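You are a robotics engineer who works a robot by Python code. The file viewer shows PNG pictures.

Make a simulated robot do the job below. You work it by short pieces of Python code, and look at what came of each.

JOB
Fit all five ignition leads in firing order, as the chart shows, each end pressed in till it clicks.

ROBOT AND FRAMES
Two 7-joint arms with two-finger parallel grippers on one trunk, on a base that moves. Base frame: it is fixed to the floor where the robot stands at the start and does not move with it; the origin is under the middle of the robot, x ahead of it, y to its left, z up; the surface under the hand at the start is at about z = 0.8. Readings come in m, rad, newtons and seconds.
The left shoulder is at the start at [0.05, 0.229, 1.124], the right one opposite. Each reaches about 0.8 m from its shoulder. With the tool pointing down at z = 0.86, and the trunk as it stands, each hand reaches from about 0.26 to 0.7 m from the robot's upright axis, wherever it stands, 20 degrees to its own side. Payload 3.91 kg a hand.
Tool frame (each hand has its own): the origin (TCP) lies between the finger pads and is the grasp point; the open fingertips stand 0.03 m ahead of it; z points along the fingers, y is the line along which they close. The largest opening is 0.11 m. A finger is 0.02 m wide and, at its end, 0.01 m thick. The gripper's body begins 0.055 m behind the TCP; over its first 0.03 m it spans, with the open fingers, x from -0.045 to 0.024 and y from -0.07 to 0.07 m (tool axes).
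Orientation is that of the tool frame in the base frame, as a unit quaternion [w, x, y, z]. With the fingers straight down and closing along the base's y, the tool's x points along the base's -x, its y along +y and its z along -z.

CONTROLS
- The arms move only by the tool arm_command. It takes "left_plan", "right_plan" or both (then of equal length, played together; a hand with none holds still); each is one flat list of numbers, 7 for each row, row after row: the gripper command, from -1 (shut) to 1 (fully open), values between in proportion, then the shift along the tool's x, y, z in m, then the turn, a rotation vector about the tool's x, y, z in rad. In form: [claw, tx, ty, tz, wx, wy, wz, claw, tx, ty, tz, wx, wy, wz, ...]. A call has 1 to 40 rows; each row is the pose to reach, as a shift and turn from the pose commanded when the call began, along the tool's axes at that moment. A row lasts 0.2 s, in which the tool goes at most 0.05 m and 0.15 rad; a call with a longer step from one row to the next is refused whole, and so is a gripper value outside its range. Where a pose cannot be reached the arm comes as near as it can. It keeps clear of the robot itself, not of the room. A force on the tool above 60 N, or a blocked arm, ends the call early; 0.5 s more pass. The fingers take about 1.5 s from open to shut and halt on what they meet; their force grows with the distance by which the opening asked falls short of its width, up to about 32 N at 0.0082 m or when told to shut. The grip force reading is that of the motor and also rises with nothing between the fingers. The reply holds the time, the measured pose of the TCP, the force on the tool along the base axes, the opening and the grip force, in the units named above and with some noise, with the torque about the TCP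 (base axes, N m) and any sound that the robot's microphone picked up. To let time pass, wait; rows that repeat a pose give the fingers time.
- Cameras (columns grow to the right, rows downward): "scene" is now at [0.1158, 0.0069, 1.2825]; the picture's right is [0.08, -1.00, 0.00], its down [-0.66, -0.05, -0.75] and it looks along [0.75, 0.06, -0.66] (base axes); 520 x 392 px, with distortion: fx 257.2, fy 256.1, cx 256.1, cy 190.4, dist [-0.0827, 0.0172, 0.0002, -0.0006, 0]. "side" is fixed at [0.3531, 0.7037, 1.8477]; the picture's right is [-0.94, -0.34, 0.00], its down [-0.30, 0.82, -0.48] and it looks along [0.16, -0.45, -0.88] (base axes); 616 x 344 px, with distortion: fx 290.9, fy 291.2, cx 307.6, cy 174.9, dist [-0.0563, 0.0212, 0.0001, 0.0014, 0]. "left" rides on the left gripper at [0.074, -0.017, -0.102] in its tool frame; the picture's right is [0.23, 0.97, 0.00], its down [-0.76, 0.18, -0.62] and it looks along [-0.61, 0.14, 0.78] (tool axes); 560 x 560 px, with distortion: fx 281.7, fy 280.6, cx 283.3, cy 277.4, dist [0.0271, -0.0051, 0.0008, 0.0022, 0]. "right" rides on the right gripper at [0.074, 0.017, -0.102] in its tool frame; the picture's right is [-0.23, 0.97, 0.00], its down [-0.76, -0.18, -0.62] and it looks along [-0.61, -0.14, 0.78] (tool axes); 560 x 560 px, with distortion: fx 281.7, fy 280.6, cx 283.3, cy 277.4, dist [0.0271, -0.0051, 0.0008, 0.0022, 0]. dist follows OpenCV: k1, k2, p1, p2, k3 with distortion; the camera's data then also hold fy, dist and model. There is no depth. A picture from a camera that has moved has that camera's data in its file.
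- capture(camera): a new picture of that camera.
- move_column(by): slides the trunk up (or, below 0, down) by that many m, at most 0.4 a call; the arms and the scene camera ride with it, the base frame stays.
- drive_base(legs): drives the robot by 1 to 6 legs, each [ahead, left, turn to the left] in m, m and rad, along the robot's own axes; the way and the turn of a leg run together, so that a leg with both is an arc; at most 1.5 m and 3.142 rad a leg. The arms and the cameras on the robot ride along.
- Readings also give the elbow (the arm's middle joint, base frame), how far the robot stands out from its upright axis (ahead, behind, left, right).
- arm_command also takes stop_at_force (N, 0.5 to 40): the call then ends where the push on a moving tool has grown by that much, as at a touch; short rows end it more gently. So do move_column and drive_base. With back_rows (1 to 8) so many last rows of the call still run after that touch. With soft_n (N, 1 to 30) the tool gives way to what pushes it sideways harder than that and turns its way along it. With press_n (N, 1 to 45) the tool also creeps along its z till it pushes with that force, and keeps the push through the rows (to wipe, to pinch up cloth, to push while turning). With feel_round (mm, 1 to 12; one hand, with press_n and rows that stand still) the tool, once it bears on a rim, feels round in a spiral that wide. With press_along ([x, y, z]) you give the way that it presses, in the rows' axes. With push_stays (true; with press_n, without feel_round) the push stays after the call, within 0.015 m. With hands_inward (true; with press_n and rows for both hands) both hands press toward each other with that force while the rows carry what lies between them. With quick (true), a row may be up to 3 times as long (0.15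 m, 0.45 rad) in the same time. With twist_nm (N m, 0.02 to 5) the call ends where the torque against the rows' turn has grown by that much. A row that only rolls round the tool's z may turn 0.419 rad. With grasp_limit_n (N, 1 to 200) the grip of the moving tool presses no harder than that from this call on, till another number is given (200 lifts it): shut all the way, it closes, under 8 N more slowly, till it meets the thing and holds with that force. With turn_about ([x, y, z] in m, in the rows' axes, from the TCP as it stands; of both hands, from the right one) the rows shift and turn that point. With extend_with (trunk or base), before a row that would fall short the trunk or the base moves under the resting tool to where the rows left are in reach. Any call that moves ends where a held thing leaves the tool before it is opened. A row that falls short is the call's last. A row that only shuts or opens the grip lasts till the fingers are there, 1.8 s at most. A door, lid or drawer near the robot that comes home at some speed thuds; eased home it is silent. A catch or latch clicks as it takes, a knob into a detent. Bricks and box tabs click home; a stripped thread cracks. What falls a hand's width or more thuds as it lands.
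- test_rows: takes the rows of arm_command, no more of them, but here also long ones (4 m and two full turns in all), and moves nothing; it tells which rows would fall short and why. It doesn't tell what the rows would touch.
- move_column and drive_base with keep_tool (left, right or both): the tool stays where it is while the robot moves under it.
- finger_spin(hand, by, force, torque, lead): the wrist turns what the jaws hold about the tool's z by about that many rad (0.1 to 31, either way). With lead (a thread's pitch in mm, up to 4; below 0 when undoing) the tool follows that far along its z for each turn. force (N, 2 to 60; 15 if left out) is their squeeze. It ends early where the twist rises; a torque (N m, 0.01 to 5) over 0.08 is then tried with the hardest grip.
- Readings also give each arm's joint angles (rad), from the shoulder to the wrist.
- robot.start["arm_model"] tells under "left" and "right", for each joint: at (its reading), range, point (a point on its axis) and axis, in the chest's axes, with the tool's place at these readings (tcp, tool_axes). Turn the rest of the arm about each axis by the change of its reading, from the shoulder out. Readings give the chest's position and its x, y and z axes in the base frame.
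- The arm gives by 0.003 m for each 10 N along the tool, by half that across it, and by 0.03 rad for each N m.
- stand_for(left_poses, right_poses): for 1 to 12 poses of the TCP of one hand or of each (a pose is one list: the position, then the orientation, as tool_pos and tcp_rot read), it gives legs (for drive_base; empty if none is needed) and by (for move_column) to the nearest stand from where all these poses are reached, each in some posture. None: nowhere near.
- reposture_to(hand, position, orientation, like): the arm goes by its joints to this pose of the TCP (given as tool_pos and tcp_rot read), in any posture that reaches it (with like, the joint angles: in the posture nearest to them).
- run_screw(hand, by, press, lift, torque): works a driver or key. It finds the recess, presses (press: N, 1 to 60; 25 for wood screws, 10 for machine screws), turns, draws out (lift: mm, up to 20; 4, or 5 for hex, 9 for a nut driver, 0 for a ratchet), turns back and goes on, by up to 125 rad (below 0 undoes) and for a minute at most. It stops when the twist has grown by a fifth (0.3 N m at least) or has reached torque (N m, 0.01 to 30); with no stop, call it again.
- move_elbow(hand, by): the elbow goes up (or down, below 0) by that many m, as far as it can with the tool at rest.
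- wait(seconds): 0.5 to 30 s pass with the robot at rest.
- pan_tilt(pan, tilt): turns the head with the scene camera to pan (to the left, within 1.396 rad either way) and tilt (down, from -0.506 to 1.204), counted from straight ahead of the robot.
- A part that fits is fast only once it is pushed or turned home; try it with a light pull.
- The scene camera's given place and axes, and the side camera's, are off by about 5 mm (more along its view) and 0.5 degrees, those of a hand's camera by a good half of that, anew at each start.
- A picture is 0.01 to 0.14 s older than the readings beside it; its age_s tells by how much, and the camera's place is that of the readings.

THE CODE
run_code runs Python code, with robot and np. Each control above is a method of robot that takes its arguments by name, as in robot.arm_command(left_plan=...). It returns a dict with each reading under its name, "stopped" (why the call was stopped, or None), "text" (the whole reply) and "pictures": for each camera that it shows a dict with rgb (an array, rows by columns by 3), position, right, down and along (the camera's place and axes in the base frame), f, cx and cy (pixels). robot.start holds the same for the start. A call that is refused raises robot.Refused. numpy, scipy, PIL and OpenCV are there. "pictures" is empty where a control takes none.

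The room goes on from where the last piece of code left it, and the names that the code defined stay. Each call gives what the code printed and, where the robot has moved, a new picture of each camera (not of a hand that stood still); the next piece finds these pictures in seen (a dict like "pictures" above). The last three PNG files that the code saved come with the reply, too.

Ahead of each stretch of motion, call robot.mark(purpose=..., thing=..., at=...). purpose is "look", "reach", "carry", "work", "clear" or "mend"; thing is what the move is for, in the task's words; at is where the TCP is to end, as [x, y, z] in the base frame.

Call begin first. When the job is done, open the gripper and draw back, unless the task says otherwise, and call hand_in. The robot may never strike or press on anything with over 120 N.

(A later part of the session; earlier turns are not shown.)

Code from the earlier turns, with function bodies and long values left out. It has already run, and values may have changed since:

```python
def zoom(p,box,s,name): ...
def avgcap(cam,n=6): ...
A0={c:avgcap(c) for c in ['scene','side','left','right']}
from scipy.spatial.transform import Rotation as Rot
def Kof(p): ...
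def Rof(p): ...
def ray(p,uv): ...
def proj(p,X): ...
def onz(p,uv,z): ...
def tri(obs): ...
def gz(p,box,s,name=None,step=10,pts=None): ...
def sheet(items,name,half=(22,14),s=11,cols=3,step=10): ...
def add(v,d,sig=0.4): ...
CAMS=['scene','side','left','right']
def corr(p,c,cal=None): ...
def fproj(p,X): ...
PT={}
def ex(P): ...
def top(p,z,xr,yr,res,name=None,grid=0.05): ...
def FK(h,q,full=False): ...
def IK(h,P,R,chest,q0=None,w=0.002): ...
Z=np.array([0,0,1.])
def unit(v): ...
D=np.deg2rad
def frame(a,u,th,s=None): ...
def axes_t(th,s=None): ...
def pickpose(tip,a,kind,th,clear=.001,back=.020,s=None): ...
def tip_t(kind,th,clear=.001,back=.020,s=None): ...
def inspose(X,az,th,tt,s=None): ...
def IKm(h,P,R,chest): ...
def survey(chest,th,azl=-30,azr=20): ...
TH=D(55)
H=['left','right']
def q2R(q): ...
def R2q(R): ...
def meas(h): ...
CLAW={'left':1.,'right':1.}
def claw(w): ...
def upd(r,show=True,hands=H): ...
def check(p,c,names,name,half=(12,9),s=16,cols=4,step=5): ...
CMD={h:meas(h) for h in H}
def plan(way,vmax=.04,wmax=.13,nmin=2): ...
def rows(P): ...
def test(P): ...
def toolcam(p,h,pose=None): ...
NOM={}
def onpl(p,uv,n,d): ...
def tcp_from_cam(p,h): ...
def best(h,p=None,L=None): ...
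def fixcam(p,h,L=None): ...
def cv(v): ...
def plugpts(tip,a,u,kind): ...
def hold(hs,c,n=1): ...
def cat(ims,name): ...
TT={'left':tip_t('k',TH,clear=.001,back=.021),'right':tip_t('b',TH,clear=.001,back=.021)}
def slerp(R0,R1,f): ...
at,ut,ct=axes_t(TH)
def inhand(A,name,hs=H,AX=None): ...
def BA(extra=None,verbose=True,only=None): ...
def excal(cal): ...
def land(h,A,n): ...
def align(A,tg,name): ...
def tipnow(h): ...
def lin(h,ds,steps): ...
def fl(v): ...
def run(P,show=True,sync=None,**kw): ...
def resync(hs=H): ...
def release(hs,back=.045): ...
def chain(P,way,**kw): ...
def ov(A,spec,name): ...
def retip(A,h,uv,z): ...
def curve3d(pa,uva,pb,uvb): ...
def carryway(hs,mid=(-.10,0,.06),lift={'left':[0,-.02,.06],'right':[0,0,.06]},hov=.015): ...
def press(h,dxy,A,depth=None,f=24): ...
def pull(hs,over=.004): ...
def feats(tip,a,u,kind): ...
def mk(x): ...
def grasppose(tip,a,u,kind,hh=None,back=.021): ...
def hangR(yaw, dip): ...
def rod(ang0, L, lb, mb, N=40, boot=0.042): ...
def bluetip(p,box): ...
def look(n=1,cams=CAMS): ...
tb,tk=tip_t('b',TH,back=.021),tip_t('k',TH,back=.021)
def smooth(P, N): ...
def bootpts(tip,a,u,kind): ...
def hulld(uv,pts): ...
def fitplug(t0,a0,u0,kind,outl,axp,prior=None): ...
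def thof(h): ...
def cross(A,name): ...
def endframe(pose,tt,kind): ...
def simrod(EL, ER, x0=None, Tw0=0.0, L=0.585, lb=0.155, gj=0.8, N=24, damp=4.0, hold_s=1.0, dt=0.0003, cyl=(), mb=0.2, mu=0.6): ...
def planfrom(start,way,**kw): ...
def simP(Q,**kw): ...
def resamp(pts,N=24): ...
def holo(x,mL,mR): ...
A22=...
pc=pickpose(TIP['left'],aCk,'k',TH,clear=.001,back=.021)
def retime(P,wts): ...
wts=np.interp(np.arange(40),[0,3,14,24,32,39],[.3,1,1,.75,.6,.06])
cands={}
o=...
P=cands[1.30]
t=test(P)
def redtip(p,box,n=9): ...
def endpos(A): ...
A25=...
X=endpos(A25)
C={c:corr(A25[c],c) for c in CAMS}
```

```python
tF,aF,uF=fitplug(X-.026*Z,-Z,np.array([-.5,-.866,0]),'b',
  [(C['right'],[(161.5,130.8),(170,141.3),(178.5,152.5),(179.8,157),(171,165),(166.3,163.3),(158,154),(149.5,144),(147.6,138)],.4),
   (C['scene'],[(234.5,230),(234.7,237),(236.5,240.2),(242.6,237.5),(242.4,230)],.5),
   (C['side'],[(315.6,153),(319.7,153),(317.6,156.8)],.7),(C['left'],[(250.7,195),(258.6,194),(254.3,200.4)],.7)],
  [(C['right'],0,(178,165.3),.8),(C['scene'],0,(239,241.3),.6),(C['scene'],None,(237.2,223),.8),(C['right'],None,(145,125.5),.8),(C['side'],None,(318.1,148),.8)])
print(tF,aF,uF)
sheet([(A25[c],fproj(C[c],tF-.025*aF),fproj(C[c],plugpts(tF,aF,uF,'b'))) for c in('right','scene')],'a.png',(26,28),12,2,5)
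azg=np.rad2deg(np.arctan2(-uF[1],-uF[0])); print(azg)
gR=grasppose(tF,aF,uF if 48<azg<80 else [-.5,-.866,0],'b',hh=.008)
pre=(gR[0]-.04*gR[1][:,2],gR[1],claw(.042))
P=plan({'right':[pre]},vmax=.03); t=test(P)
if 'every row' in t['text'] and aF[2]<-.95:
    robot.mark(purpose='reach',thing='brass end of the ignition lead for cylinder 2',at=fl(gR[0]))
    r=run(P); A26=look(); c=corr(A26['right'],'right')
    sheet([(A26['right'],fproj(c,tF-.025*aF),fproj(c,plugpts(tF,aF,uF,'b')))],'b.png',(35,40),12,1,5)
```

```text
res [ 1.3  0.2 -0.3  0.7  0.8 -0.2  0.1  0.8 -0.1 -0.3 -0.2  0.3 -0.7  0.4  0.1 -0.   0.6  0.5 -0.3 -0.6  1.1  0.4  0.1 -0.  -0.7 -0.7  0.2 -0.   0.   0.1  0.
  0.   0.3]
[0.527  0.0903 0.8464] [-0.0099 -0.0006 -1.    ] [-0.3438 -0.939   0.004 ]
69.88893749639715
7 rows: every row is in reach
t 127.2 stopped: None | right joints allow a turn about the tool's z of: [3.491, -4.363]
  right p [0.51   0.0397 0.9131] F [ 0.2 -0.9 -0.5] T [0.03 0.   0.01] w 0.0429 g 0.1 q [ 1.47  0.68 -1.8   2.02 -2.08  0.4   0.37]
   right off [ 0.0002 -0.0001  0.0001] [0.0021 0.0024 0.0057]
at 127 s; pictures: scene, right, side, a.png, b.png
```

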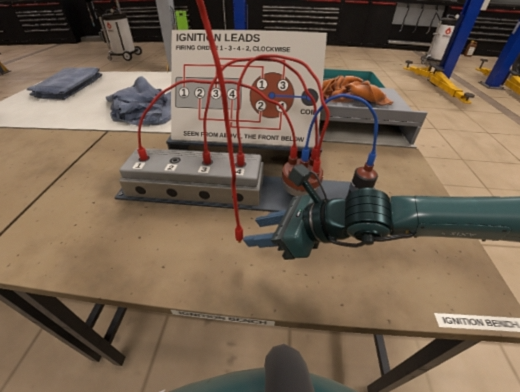

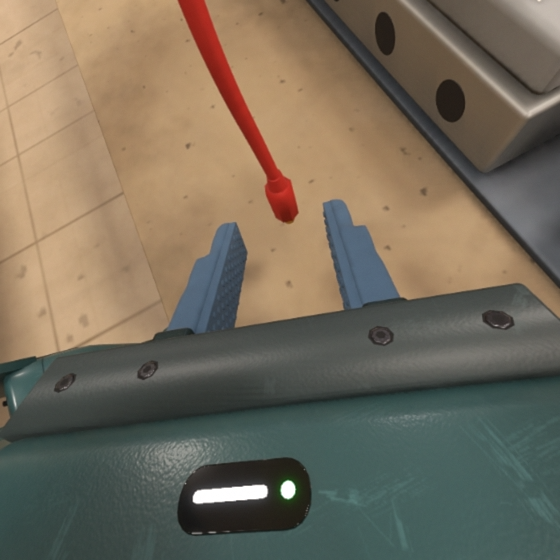

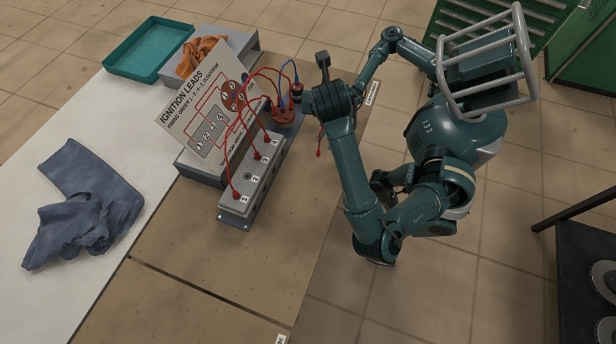

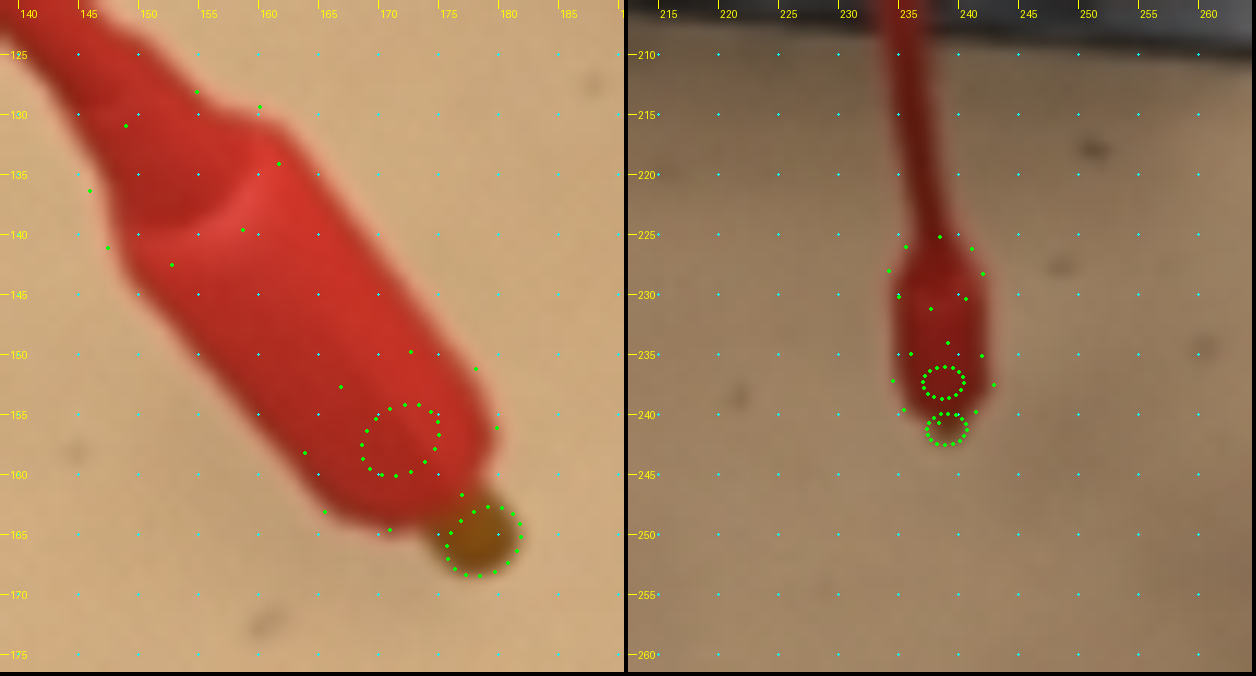

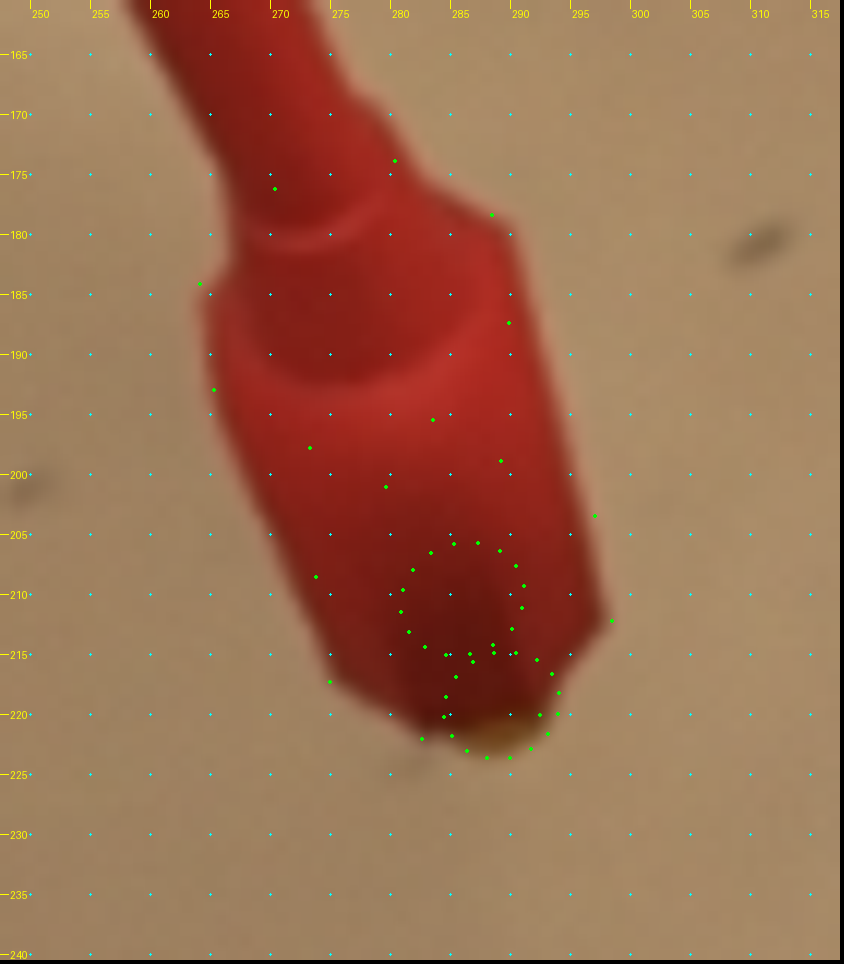

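```python
r=run(plan({'right':[(gR[0],gR[1],claw(.032))]},vmax=.015))
if not r['stopped']: r=run(hold(['right'],-1))
A27=look(); h='right'
P_,R_=A27[h]['tcp']; t_=R_.T@(tF-P_); print(t_); t_[1]=.0003; TT[h]=t_
cat([gz(A27[h],(250,195,315,270),10,pts=fproj(corr(NOM[h],h),plugpts(TT[h],at,ut,'b')),step=5),gz(A22[h],(250,195,315,270),10,pts=fproj(corr(NOM[h],h),plugpts(np.array([-.0214,.0003,.045]),at,ut,'b')),step=5)],'a.png')
AZ={'left':D(-28),'right':D(27)}; TG={'left':'P2','right':'T2'}
G={h:inspose(PT[TG[h]]+.015*Z,AZ[h],TH,TT[h]) for h in H}
way={'left':[([.56,.31,1.12],slerp(CMD['left'][1],G['left'][1],.75)),(G['left'][0]+[-.06,.008,.035],G['left'][1]),G['left']],
     'right':[([.55,-.02,.975],slerp(CMD['right'][1],G['right'][1],.7)),(G['right'][0]+[-.055,-.008,.025],G['right'][1]),G['right']]}
P=plan(way,vmax=.03,wmax=.11); t=test(P)
x0=o[-1][0]; Q={h:[CMD[h]]*4+P[h] for h in H}
eL,eR=endframe(CMD['left'],TT['left'],'k'),endframe(CMD['right'],TT['right'],'b')
x0=resamp(x0[:-1])[0]; x0=x0+np.linspace(eL[0]-x0[0],eR[0]-x0[-1],25)
for lb in(.13,.15):
    oo=simP(Q,x0=x0,lb=lb,L=.575)
    print([ (x[x[:,2].argmax()].round(2).tolist(),round(float(tw),1)) for x,tw in oo[::4]]); print(oo[-1][0][::4])
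```

```text
t 128.5 stopped: None | right joints allow a turn about the tool's z of: [3.491, -4.363]
  right p [0.5199 0.0684 0.8887] F [ 0.3 -0.3  0.3] T [-0.03 -0.01  0.01] w 0.0329 g 0.1 q [ 1.38  0.57 -1.76  1.92 -2.16  0.42  0.42]
   right off [ 0.0004 -0.0013 -0.0004] [ 0.0013  0.0017 -0.003 ]
t 129.3 stopped: None | left_mean force: [0.04, 0.24, -0.83] / right_mean force: [-0.15, 0.45, 0.15] / right joints allow a turn about the tool's z of: [3.491, -4.363]
  right p [0.5199 0.0684 0.8888] F [-0.3  0.5 -0.7] T [-0.01  0.01 -0.01] w 0.0145 g 32.5 q [ 1.38  0.57 -1.76  1.92 -2.16  0.42  0.42]
   right off [ 0.0001 -0.0005 -0.0001] [ 0.002  -0.0003 -0.001 ]
[-0.0217 -0.0008  0.0436]
18 rows: every row is in reach
[([0.48, 0.2, 1.36], 0.1), ([0.49, 0.2, 1.35], -0.0), ([0.55, 0.19, 1.29], -0.3), ([0.61, 0.16, 1.24], -0.7), ([0.64, 0.15, 1.2], -0.8), ([0.67, 0.14, 1.16], -0.9), ([0.71, 0.14, 1.17], -0.9)]
[[ 0.7401  0.2896  0.9675]
 [ 0.7359  0.2785  1.062 ]
 [ 0.7236  0.2241  1.1381]
 [ 0.7114  0.1353  1.1671]
 [ 0.7055  0.0459  1.1378]
 [ 0.7058 -0.009   1.0611]
 [ 0.7068 -0.02    0.9665]]
[([0.48, 0.2, 1.36], 0.1), ([0.49, 0.2, 1.35], -0.0), ([0.55, 0.19, 1.29], -0.4), ([0.59, 0.16, 1.24], -0.7), ([0.65, 0.15, 1.2], -0.8), ([0.72, 0.13, 1.17], -0.9), ([0.72, 0.13, 1.17], -0.9)]
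[[ 0.7401  0.2896  0.9675]
 [ 0.7386  0.2778  1.062 ]
 [ 0.7327  0.2232  1.1388]
 [ 0.7238  0.1343  1.1686]
 [ 0.7148  0.0457  1.1382]
 [ 0.7086 -0.0084  1.061 ]
 [ 0.7068 -0.02    0.9665]]
at 129 s; pictures: scene, right, side, a.png
```

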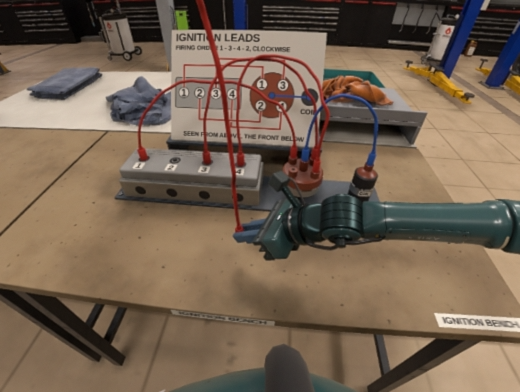

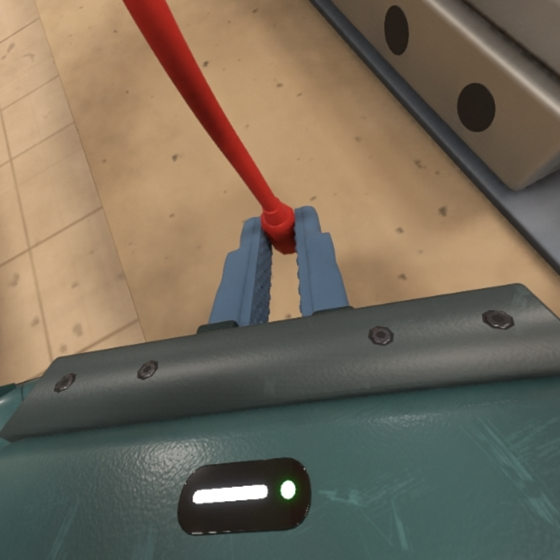

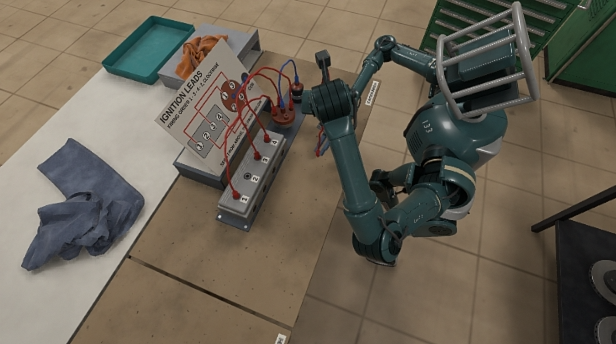

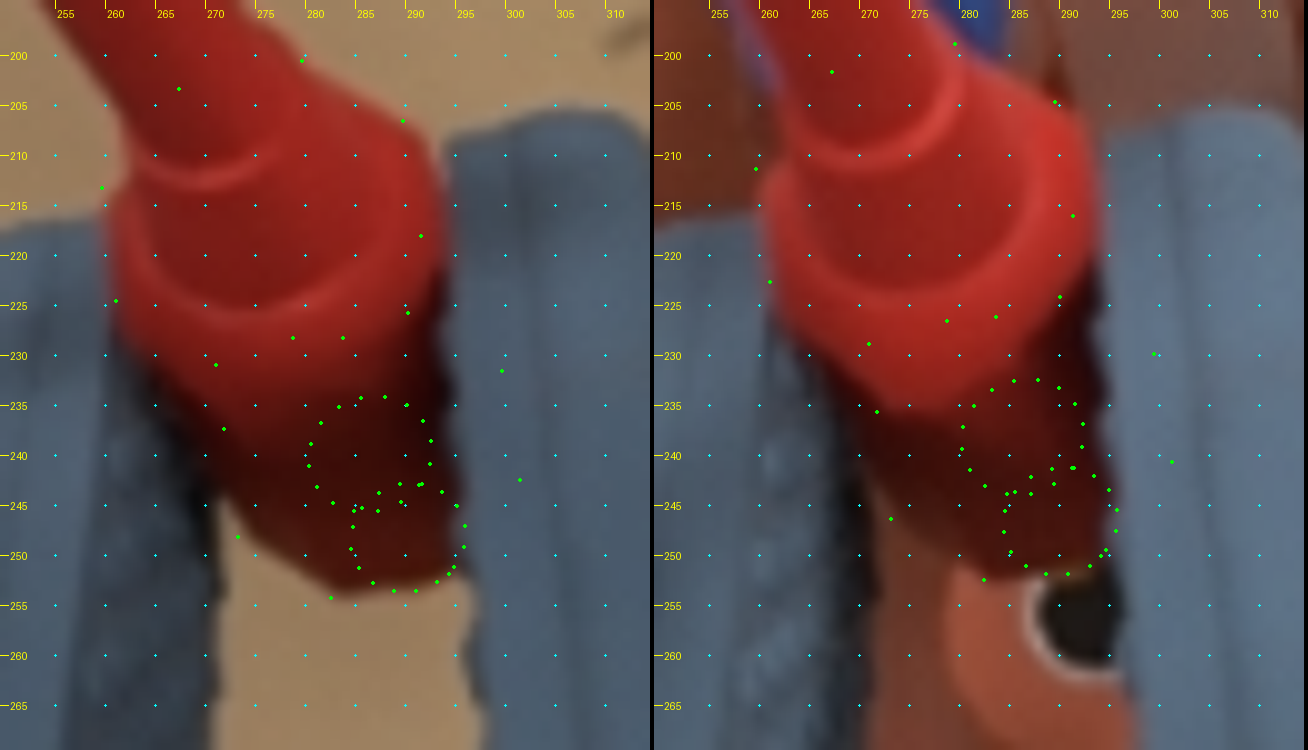

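```python
robot.mark(purpose='carry',thing='ignition lead for cylinder 2',at=fl(G['left'][0]))
r=run(P); A28=look(); align(A28,TG,'a.png'); gz(A28['scene'],(120,30,390,200),5,'b.png')
```

```text
t 133.4 stopped: None | left joints allow a turn about the tool's z of: [2.967, -2.967] / right joints allow a turn about the tool's z of: [2.967, -5.061]
  left p [0.7195 0.3011 0.9684] F [-0.4  0.5  0.2] T [ 0.01  0.   -0.02] w 0.0183 g 31.7 q [ 1.61  1.   -1.77  1.51 -1.57  0.45  0.04]
  right p [ 0.6857 -0.0289  0.9697] F [-0.2 -0.6 -0.1] T [-0.02  0.01  0.  ] w 0.0144 g 32.4 q [ 1.4   0.57 -1.48  1.7  -2.43  0.87  0.92]
   left off [0.0002 0.001  0.0008] [0.0001 0.001  0.0007]
   right off [-0.0009  0.0016  0.0021] [-0.0022  0.0005 -0.0022]
left P2 land-socket [0.0001 0.001  0.    ] height 0.01573259703201313 axis [-0.0012  0.0001 -1.    ]
   px of land [266.0475 266.4354] px per mm x [-0.4579 -1.2764] y [-1.3169  0.3844]
right T2 land-socket [-0.0008  0.0014  0.    ] height 0.01706174820307549 axis [-0.0005 -0.0022 -1.    ]
   px of land [294.4971 257.4786] px per mm x [ 0.4732 -1.3777] y [-1.4209 -0.3754]
at 134 s; pictures: scene, right, left, side, a.png, b.png
```

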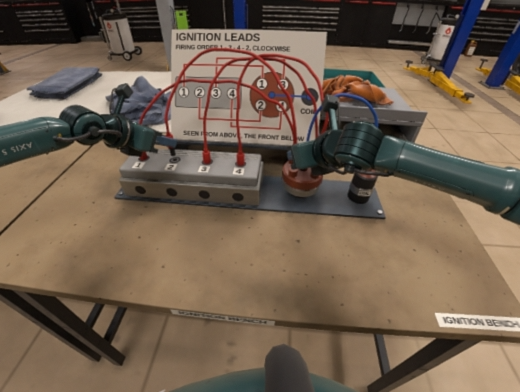

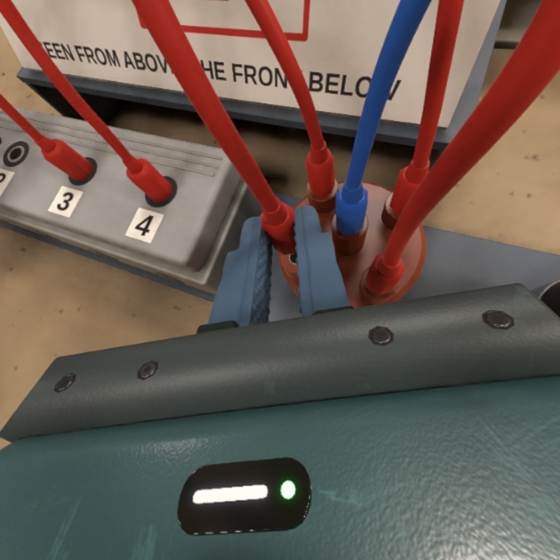

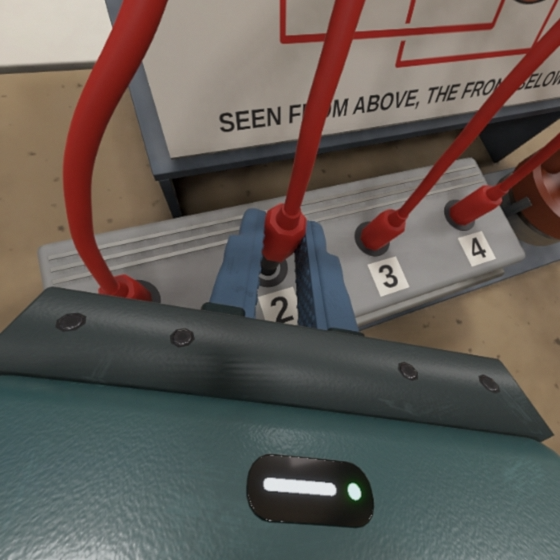

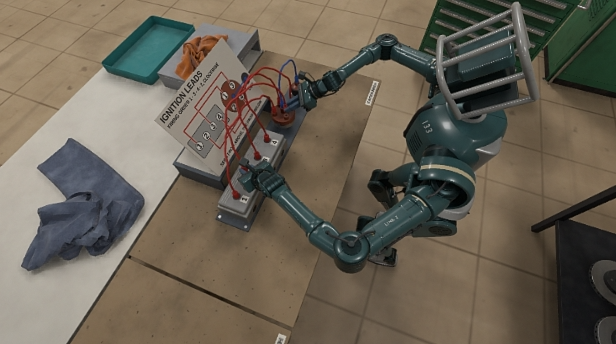

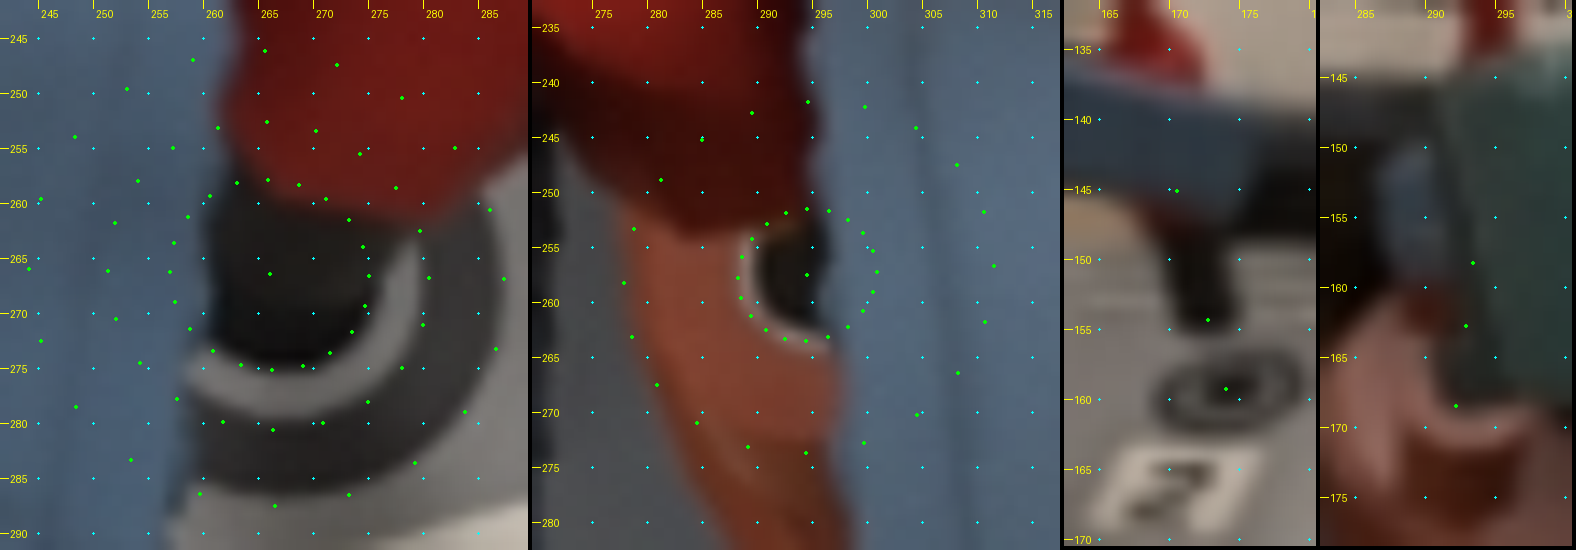

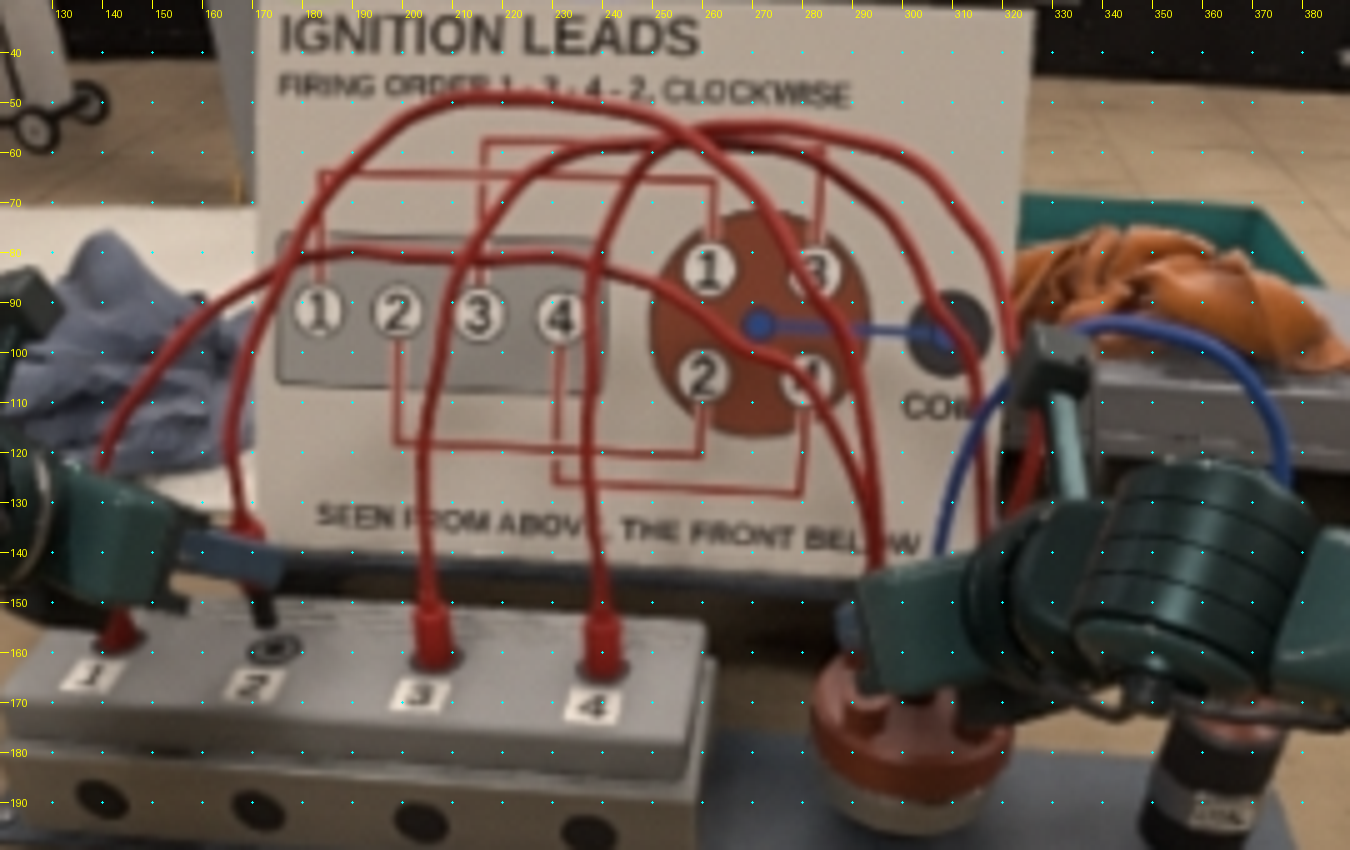

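```python
r=press('left',(-.0002,-.0008),A28)
if r.get('heard'): r=press('right',(.0007,-.0008),A28)
if r.get('heard'):
    robot.mark(purpose='work',thing='light pull on both ends of lead 2',at=fl(best('right')[0]))
    r=pull(H,.0045)
```

```text
t 136.3 stopped: None | left joints allow a turn about the tool's z of: [2.967, -2.967] / heard: snap
  left p [0.7202 0.3002 0.9244] F [-1.9  0.8 10.7] T [-0.07 -0.12 -0.01] w 0.0183 g 32.3 q [ 1.51  0.98 -1.78  1.48 -1.61  0.34  0.04]
   left off [0.0001 0.0006 0.0077] [-0.0064 -0.0146  0.0009]
   depth [ 0.0009  0.0001 -0.0282]
t 138.7 stopped: None | right joints allow a turn about the tool's z of: [2.967, -5.061] / heard: snap
  right p [ 0.6844 -0.0301  0.9395] F [-2.  -1.4 18. ] T [ 0.05 -0.13 -0.07] w 0.0144 g 31.8 q [ 1.33  0.57 -1.5   1.68 -2.53  0.81  0.96]
   right off [-0.0007 -0.      0.0119] [ 0.0078 -0.0208  0.001 ]
   depth [ 0.0004  0.0004 -0.0125]
t 139.7 stopped: None | left joints allow a turn about the tool's z of: [2.967, -2.967] / right joints allow a turn about the tool's z of: [2.967, -5.061]
  left p [0.7206 0.3003 0.9257] F [ 2.7 -0.7 -5.4] T [-0.04 -0.16  0.01] w 0.0183 g 32.0 q [ 1.52  0.98 -1.78  1.48 -1.62  0.36  0.05]
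  right p [ 0.687  -0.0287  0.9407] F [-1.9  0.4 -4.9] T [-0.01  0.19  0.07] w 0.0144 g 32.1 q [ 1.35  0.57 -1.5   1.68 -2.48  0.83  0.93]
   left off [ 0.0011  0.0005 -0.0036] [0.0013 0.0006 0.0007]
   right off [ 0.0007  0.0008 -0.0034] [-0.002   0.0076  0.0013]
   depth left [ 0.0009  0.0004 -0.028 ]
   depth right [ 0.0006  0.0008 -0.012 ]
at 140 s; pictures: scene, right, left, side
```

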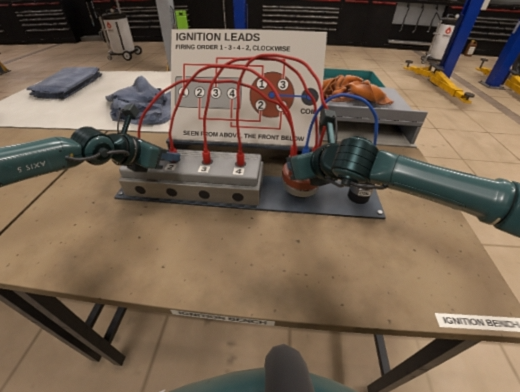

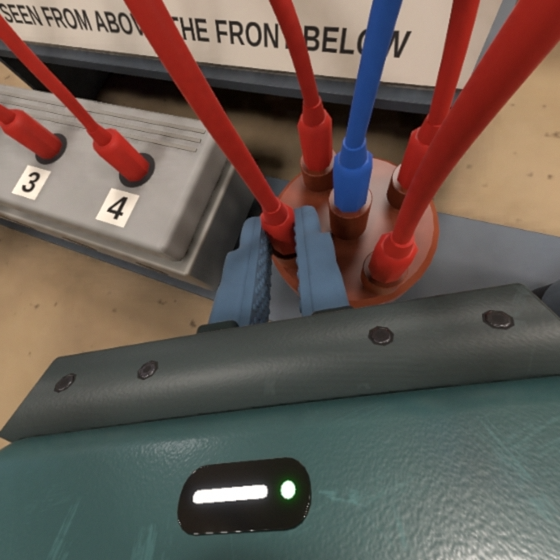

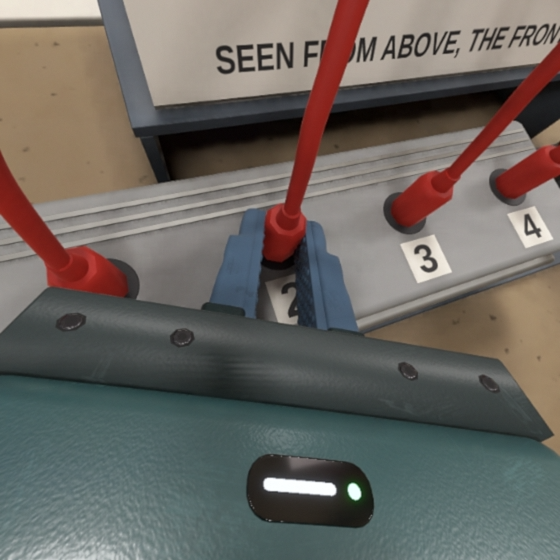

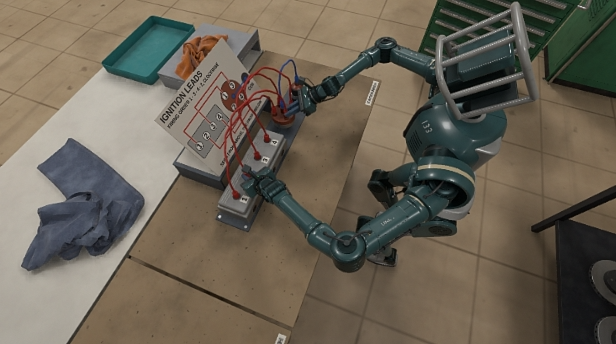

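```python
P=release(H)
way={'left':[([.60,.365,1.0],CMD['left'][1],claw(.06)),([.54,.39,1.02],CMD['left'][1],1.)],'right':[([.59,-.095,1.0],CMD['right'][1],claw(.06)),([.54,-.17,1.02],CMD['right'][1],1.)]}
P=chain(P,way); t=test(P)
if 'every row' in t['text']:
    robot.mark(purpose='clear',thing='ignition lead for cylinder 2',at=fl(P['left'][-1][0]))
    r=run(P,sync=1); A29=look(); c=corr(A29['scene'],'scene')
    tops=np.array([PT[n]+.029*Z for n in['P1','P2','P3','P4','T1','T2','T3','T4','TC','CO']])
    gz(A29['scene'],(120,35,390,200),5.5,'a.png',step=50,pts=fproj(c,tops))
    cat([gz(A29['left'],(200,0,560,220),2.2,step=100,pts=fproj(corr(A29['left'],'left'),tops)),gz(A29['right'],(150,0,560,220),2,step=100,pts=fproj(corr(A29['right'],'right'),tops))],'b.png')
    cat([gz(A0['side'],(140,20,390,240),3,step=100),gz(A29['side'],(140,20,390,240),3,step=100)],'c.png')
```

```text
11 rows: every row is in reach
t 143.4 stopped: None | left joints allow a turn about the tool's z of: [2.793, -3.142] / right joints allow a turn about the tool's z of: [2.269, -4.014]
  left p [0.5387 0.3891 1.0185] F [0.3 0.7 0. ] T [ 0.02 -0.02  0.01] w 0.1099 g 0.1 q [ 1.66  1.68 -1.64  2.08 -1.45  0.63 -0.16]
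  right p [ 0.5398 -0.1718  1.0203] F [ 0.2  0.6 -0.7] T [0.01 0.03 0.  ] w 0.1101 g 0.1 q [ 1.42  1.26 -1.4   2.35 -2.24  0.88  0.85]
   left off [-0.0019 -0.0002 -0.0022] [ 0.0027 -0.0034 -0.0012]
   right off [-0.0005 -0.0019 -0.0007] [ 0.0034 -0.0103 -0.0019]
at 143 s; pictures: scene, right, left, side, a.png, b.png, c.png
```

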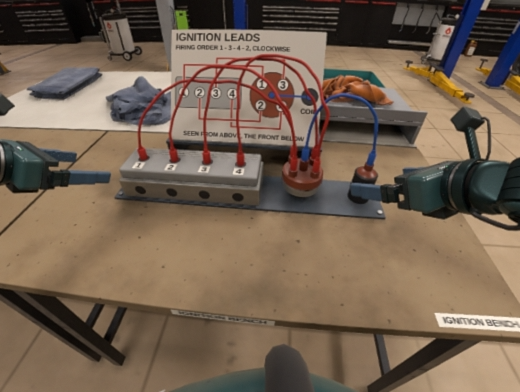

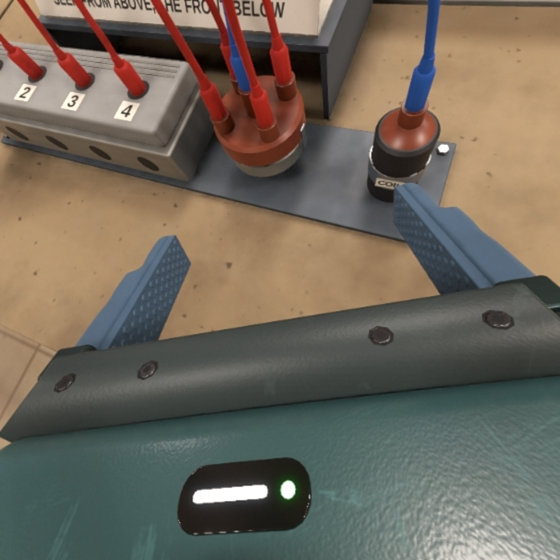

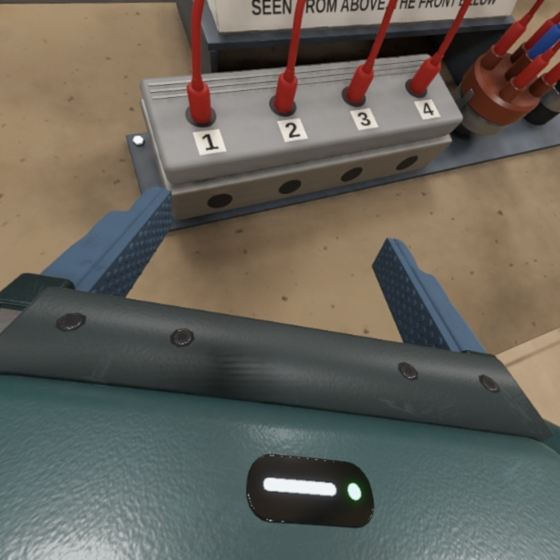

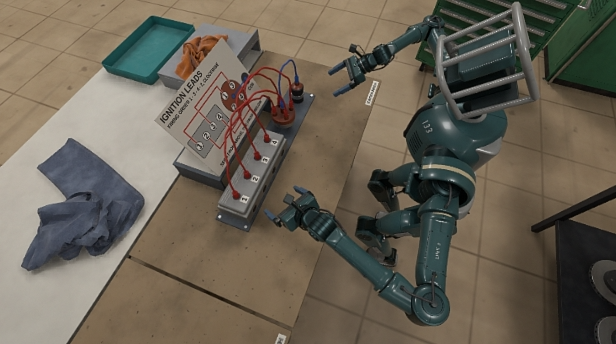

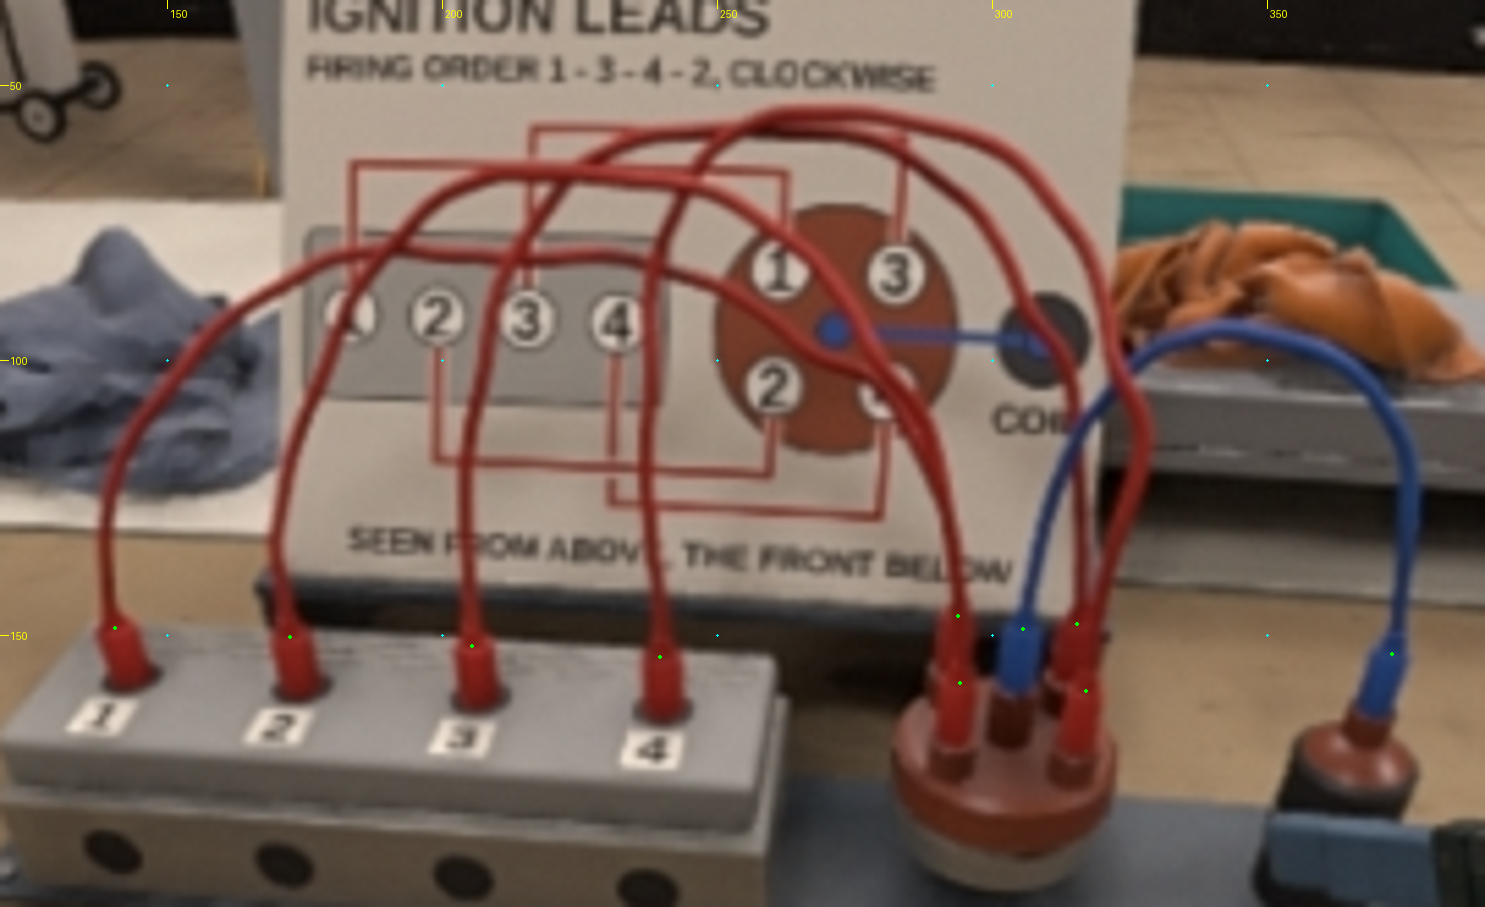

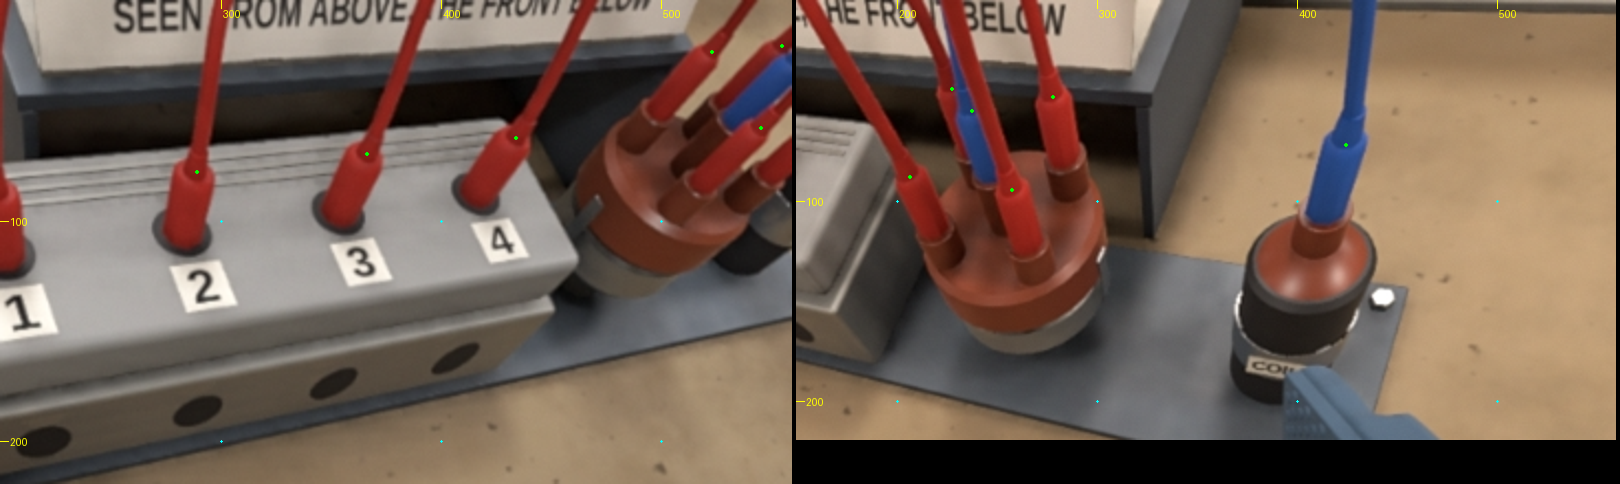

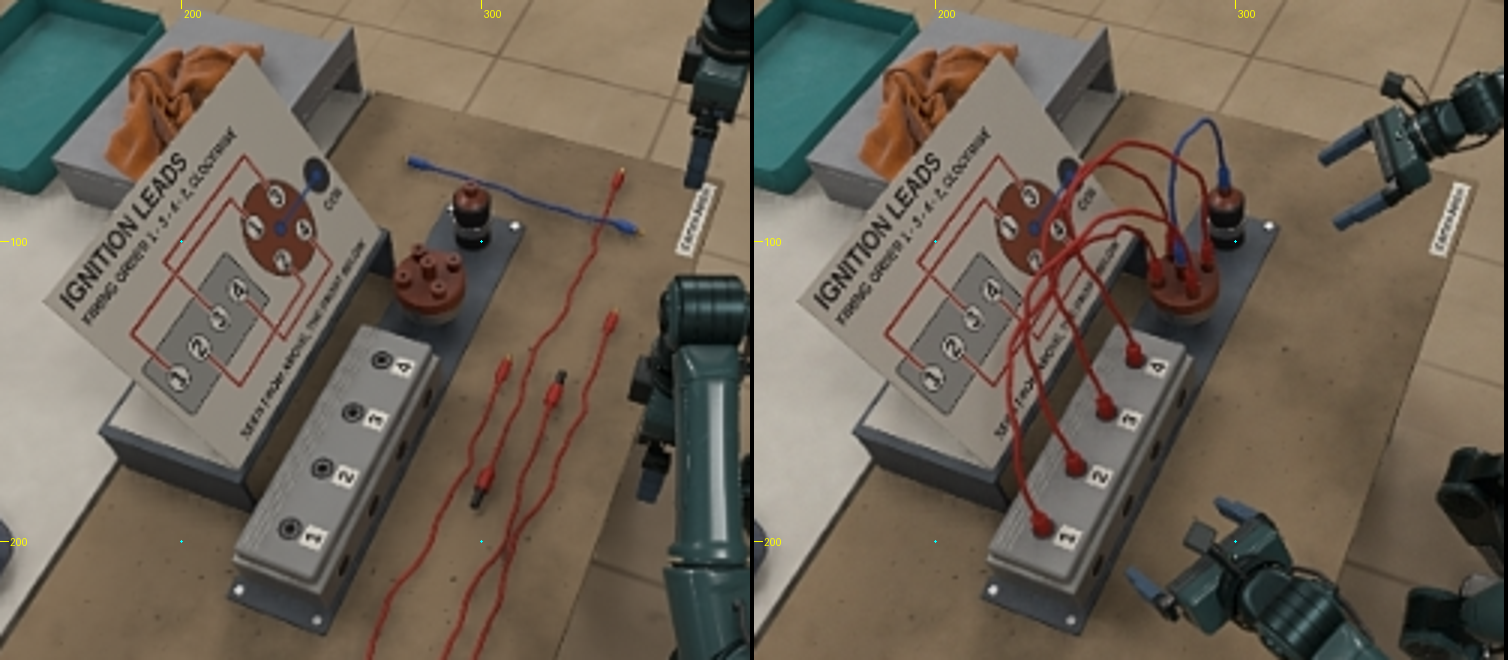

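Request:
hand_in()

```text
Handed in.
```

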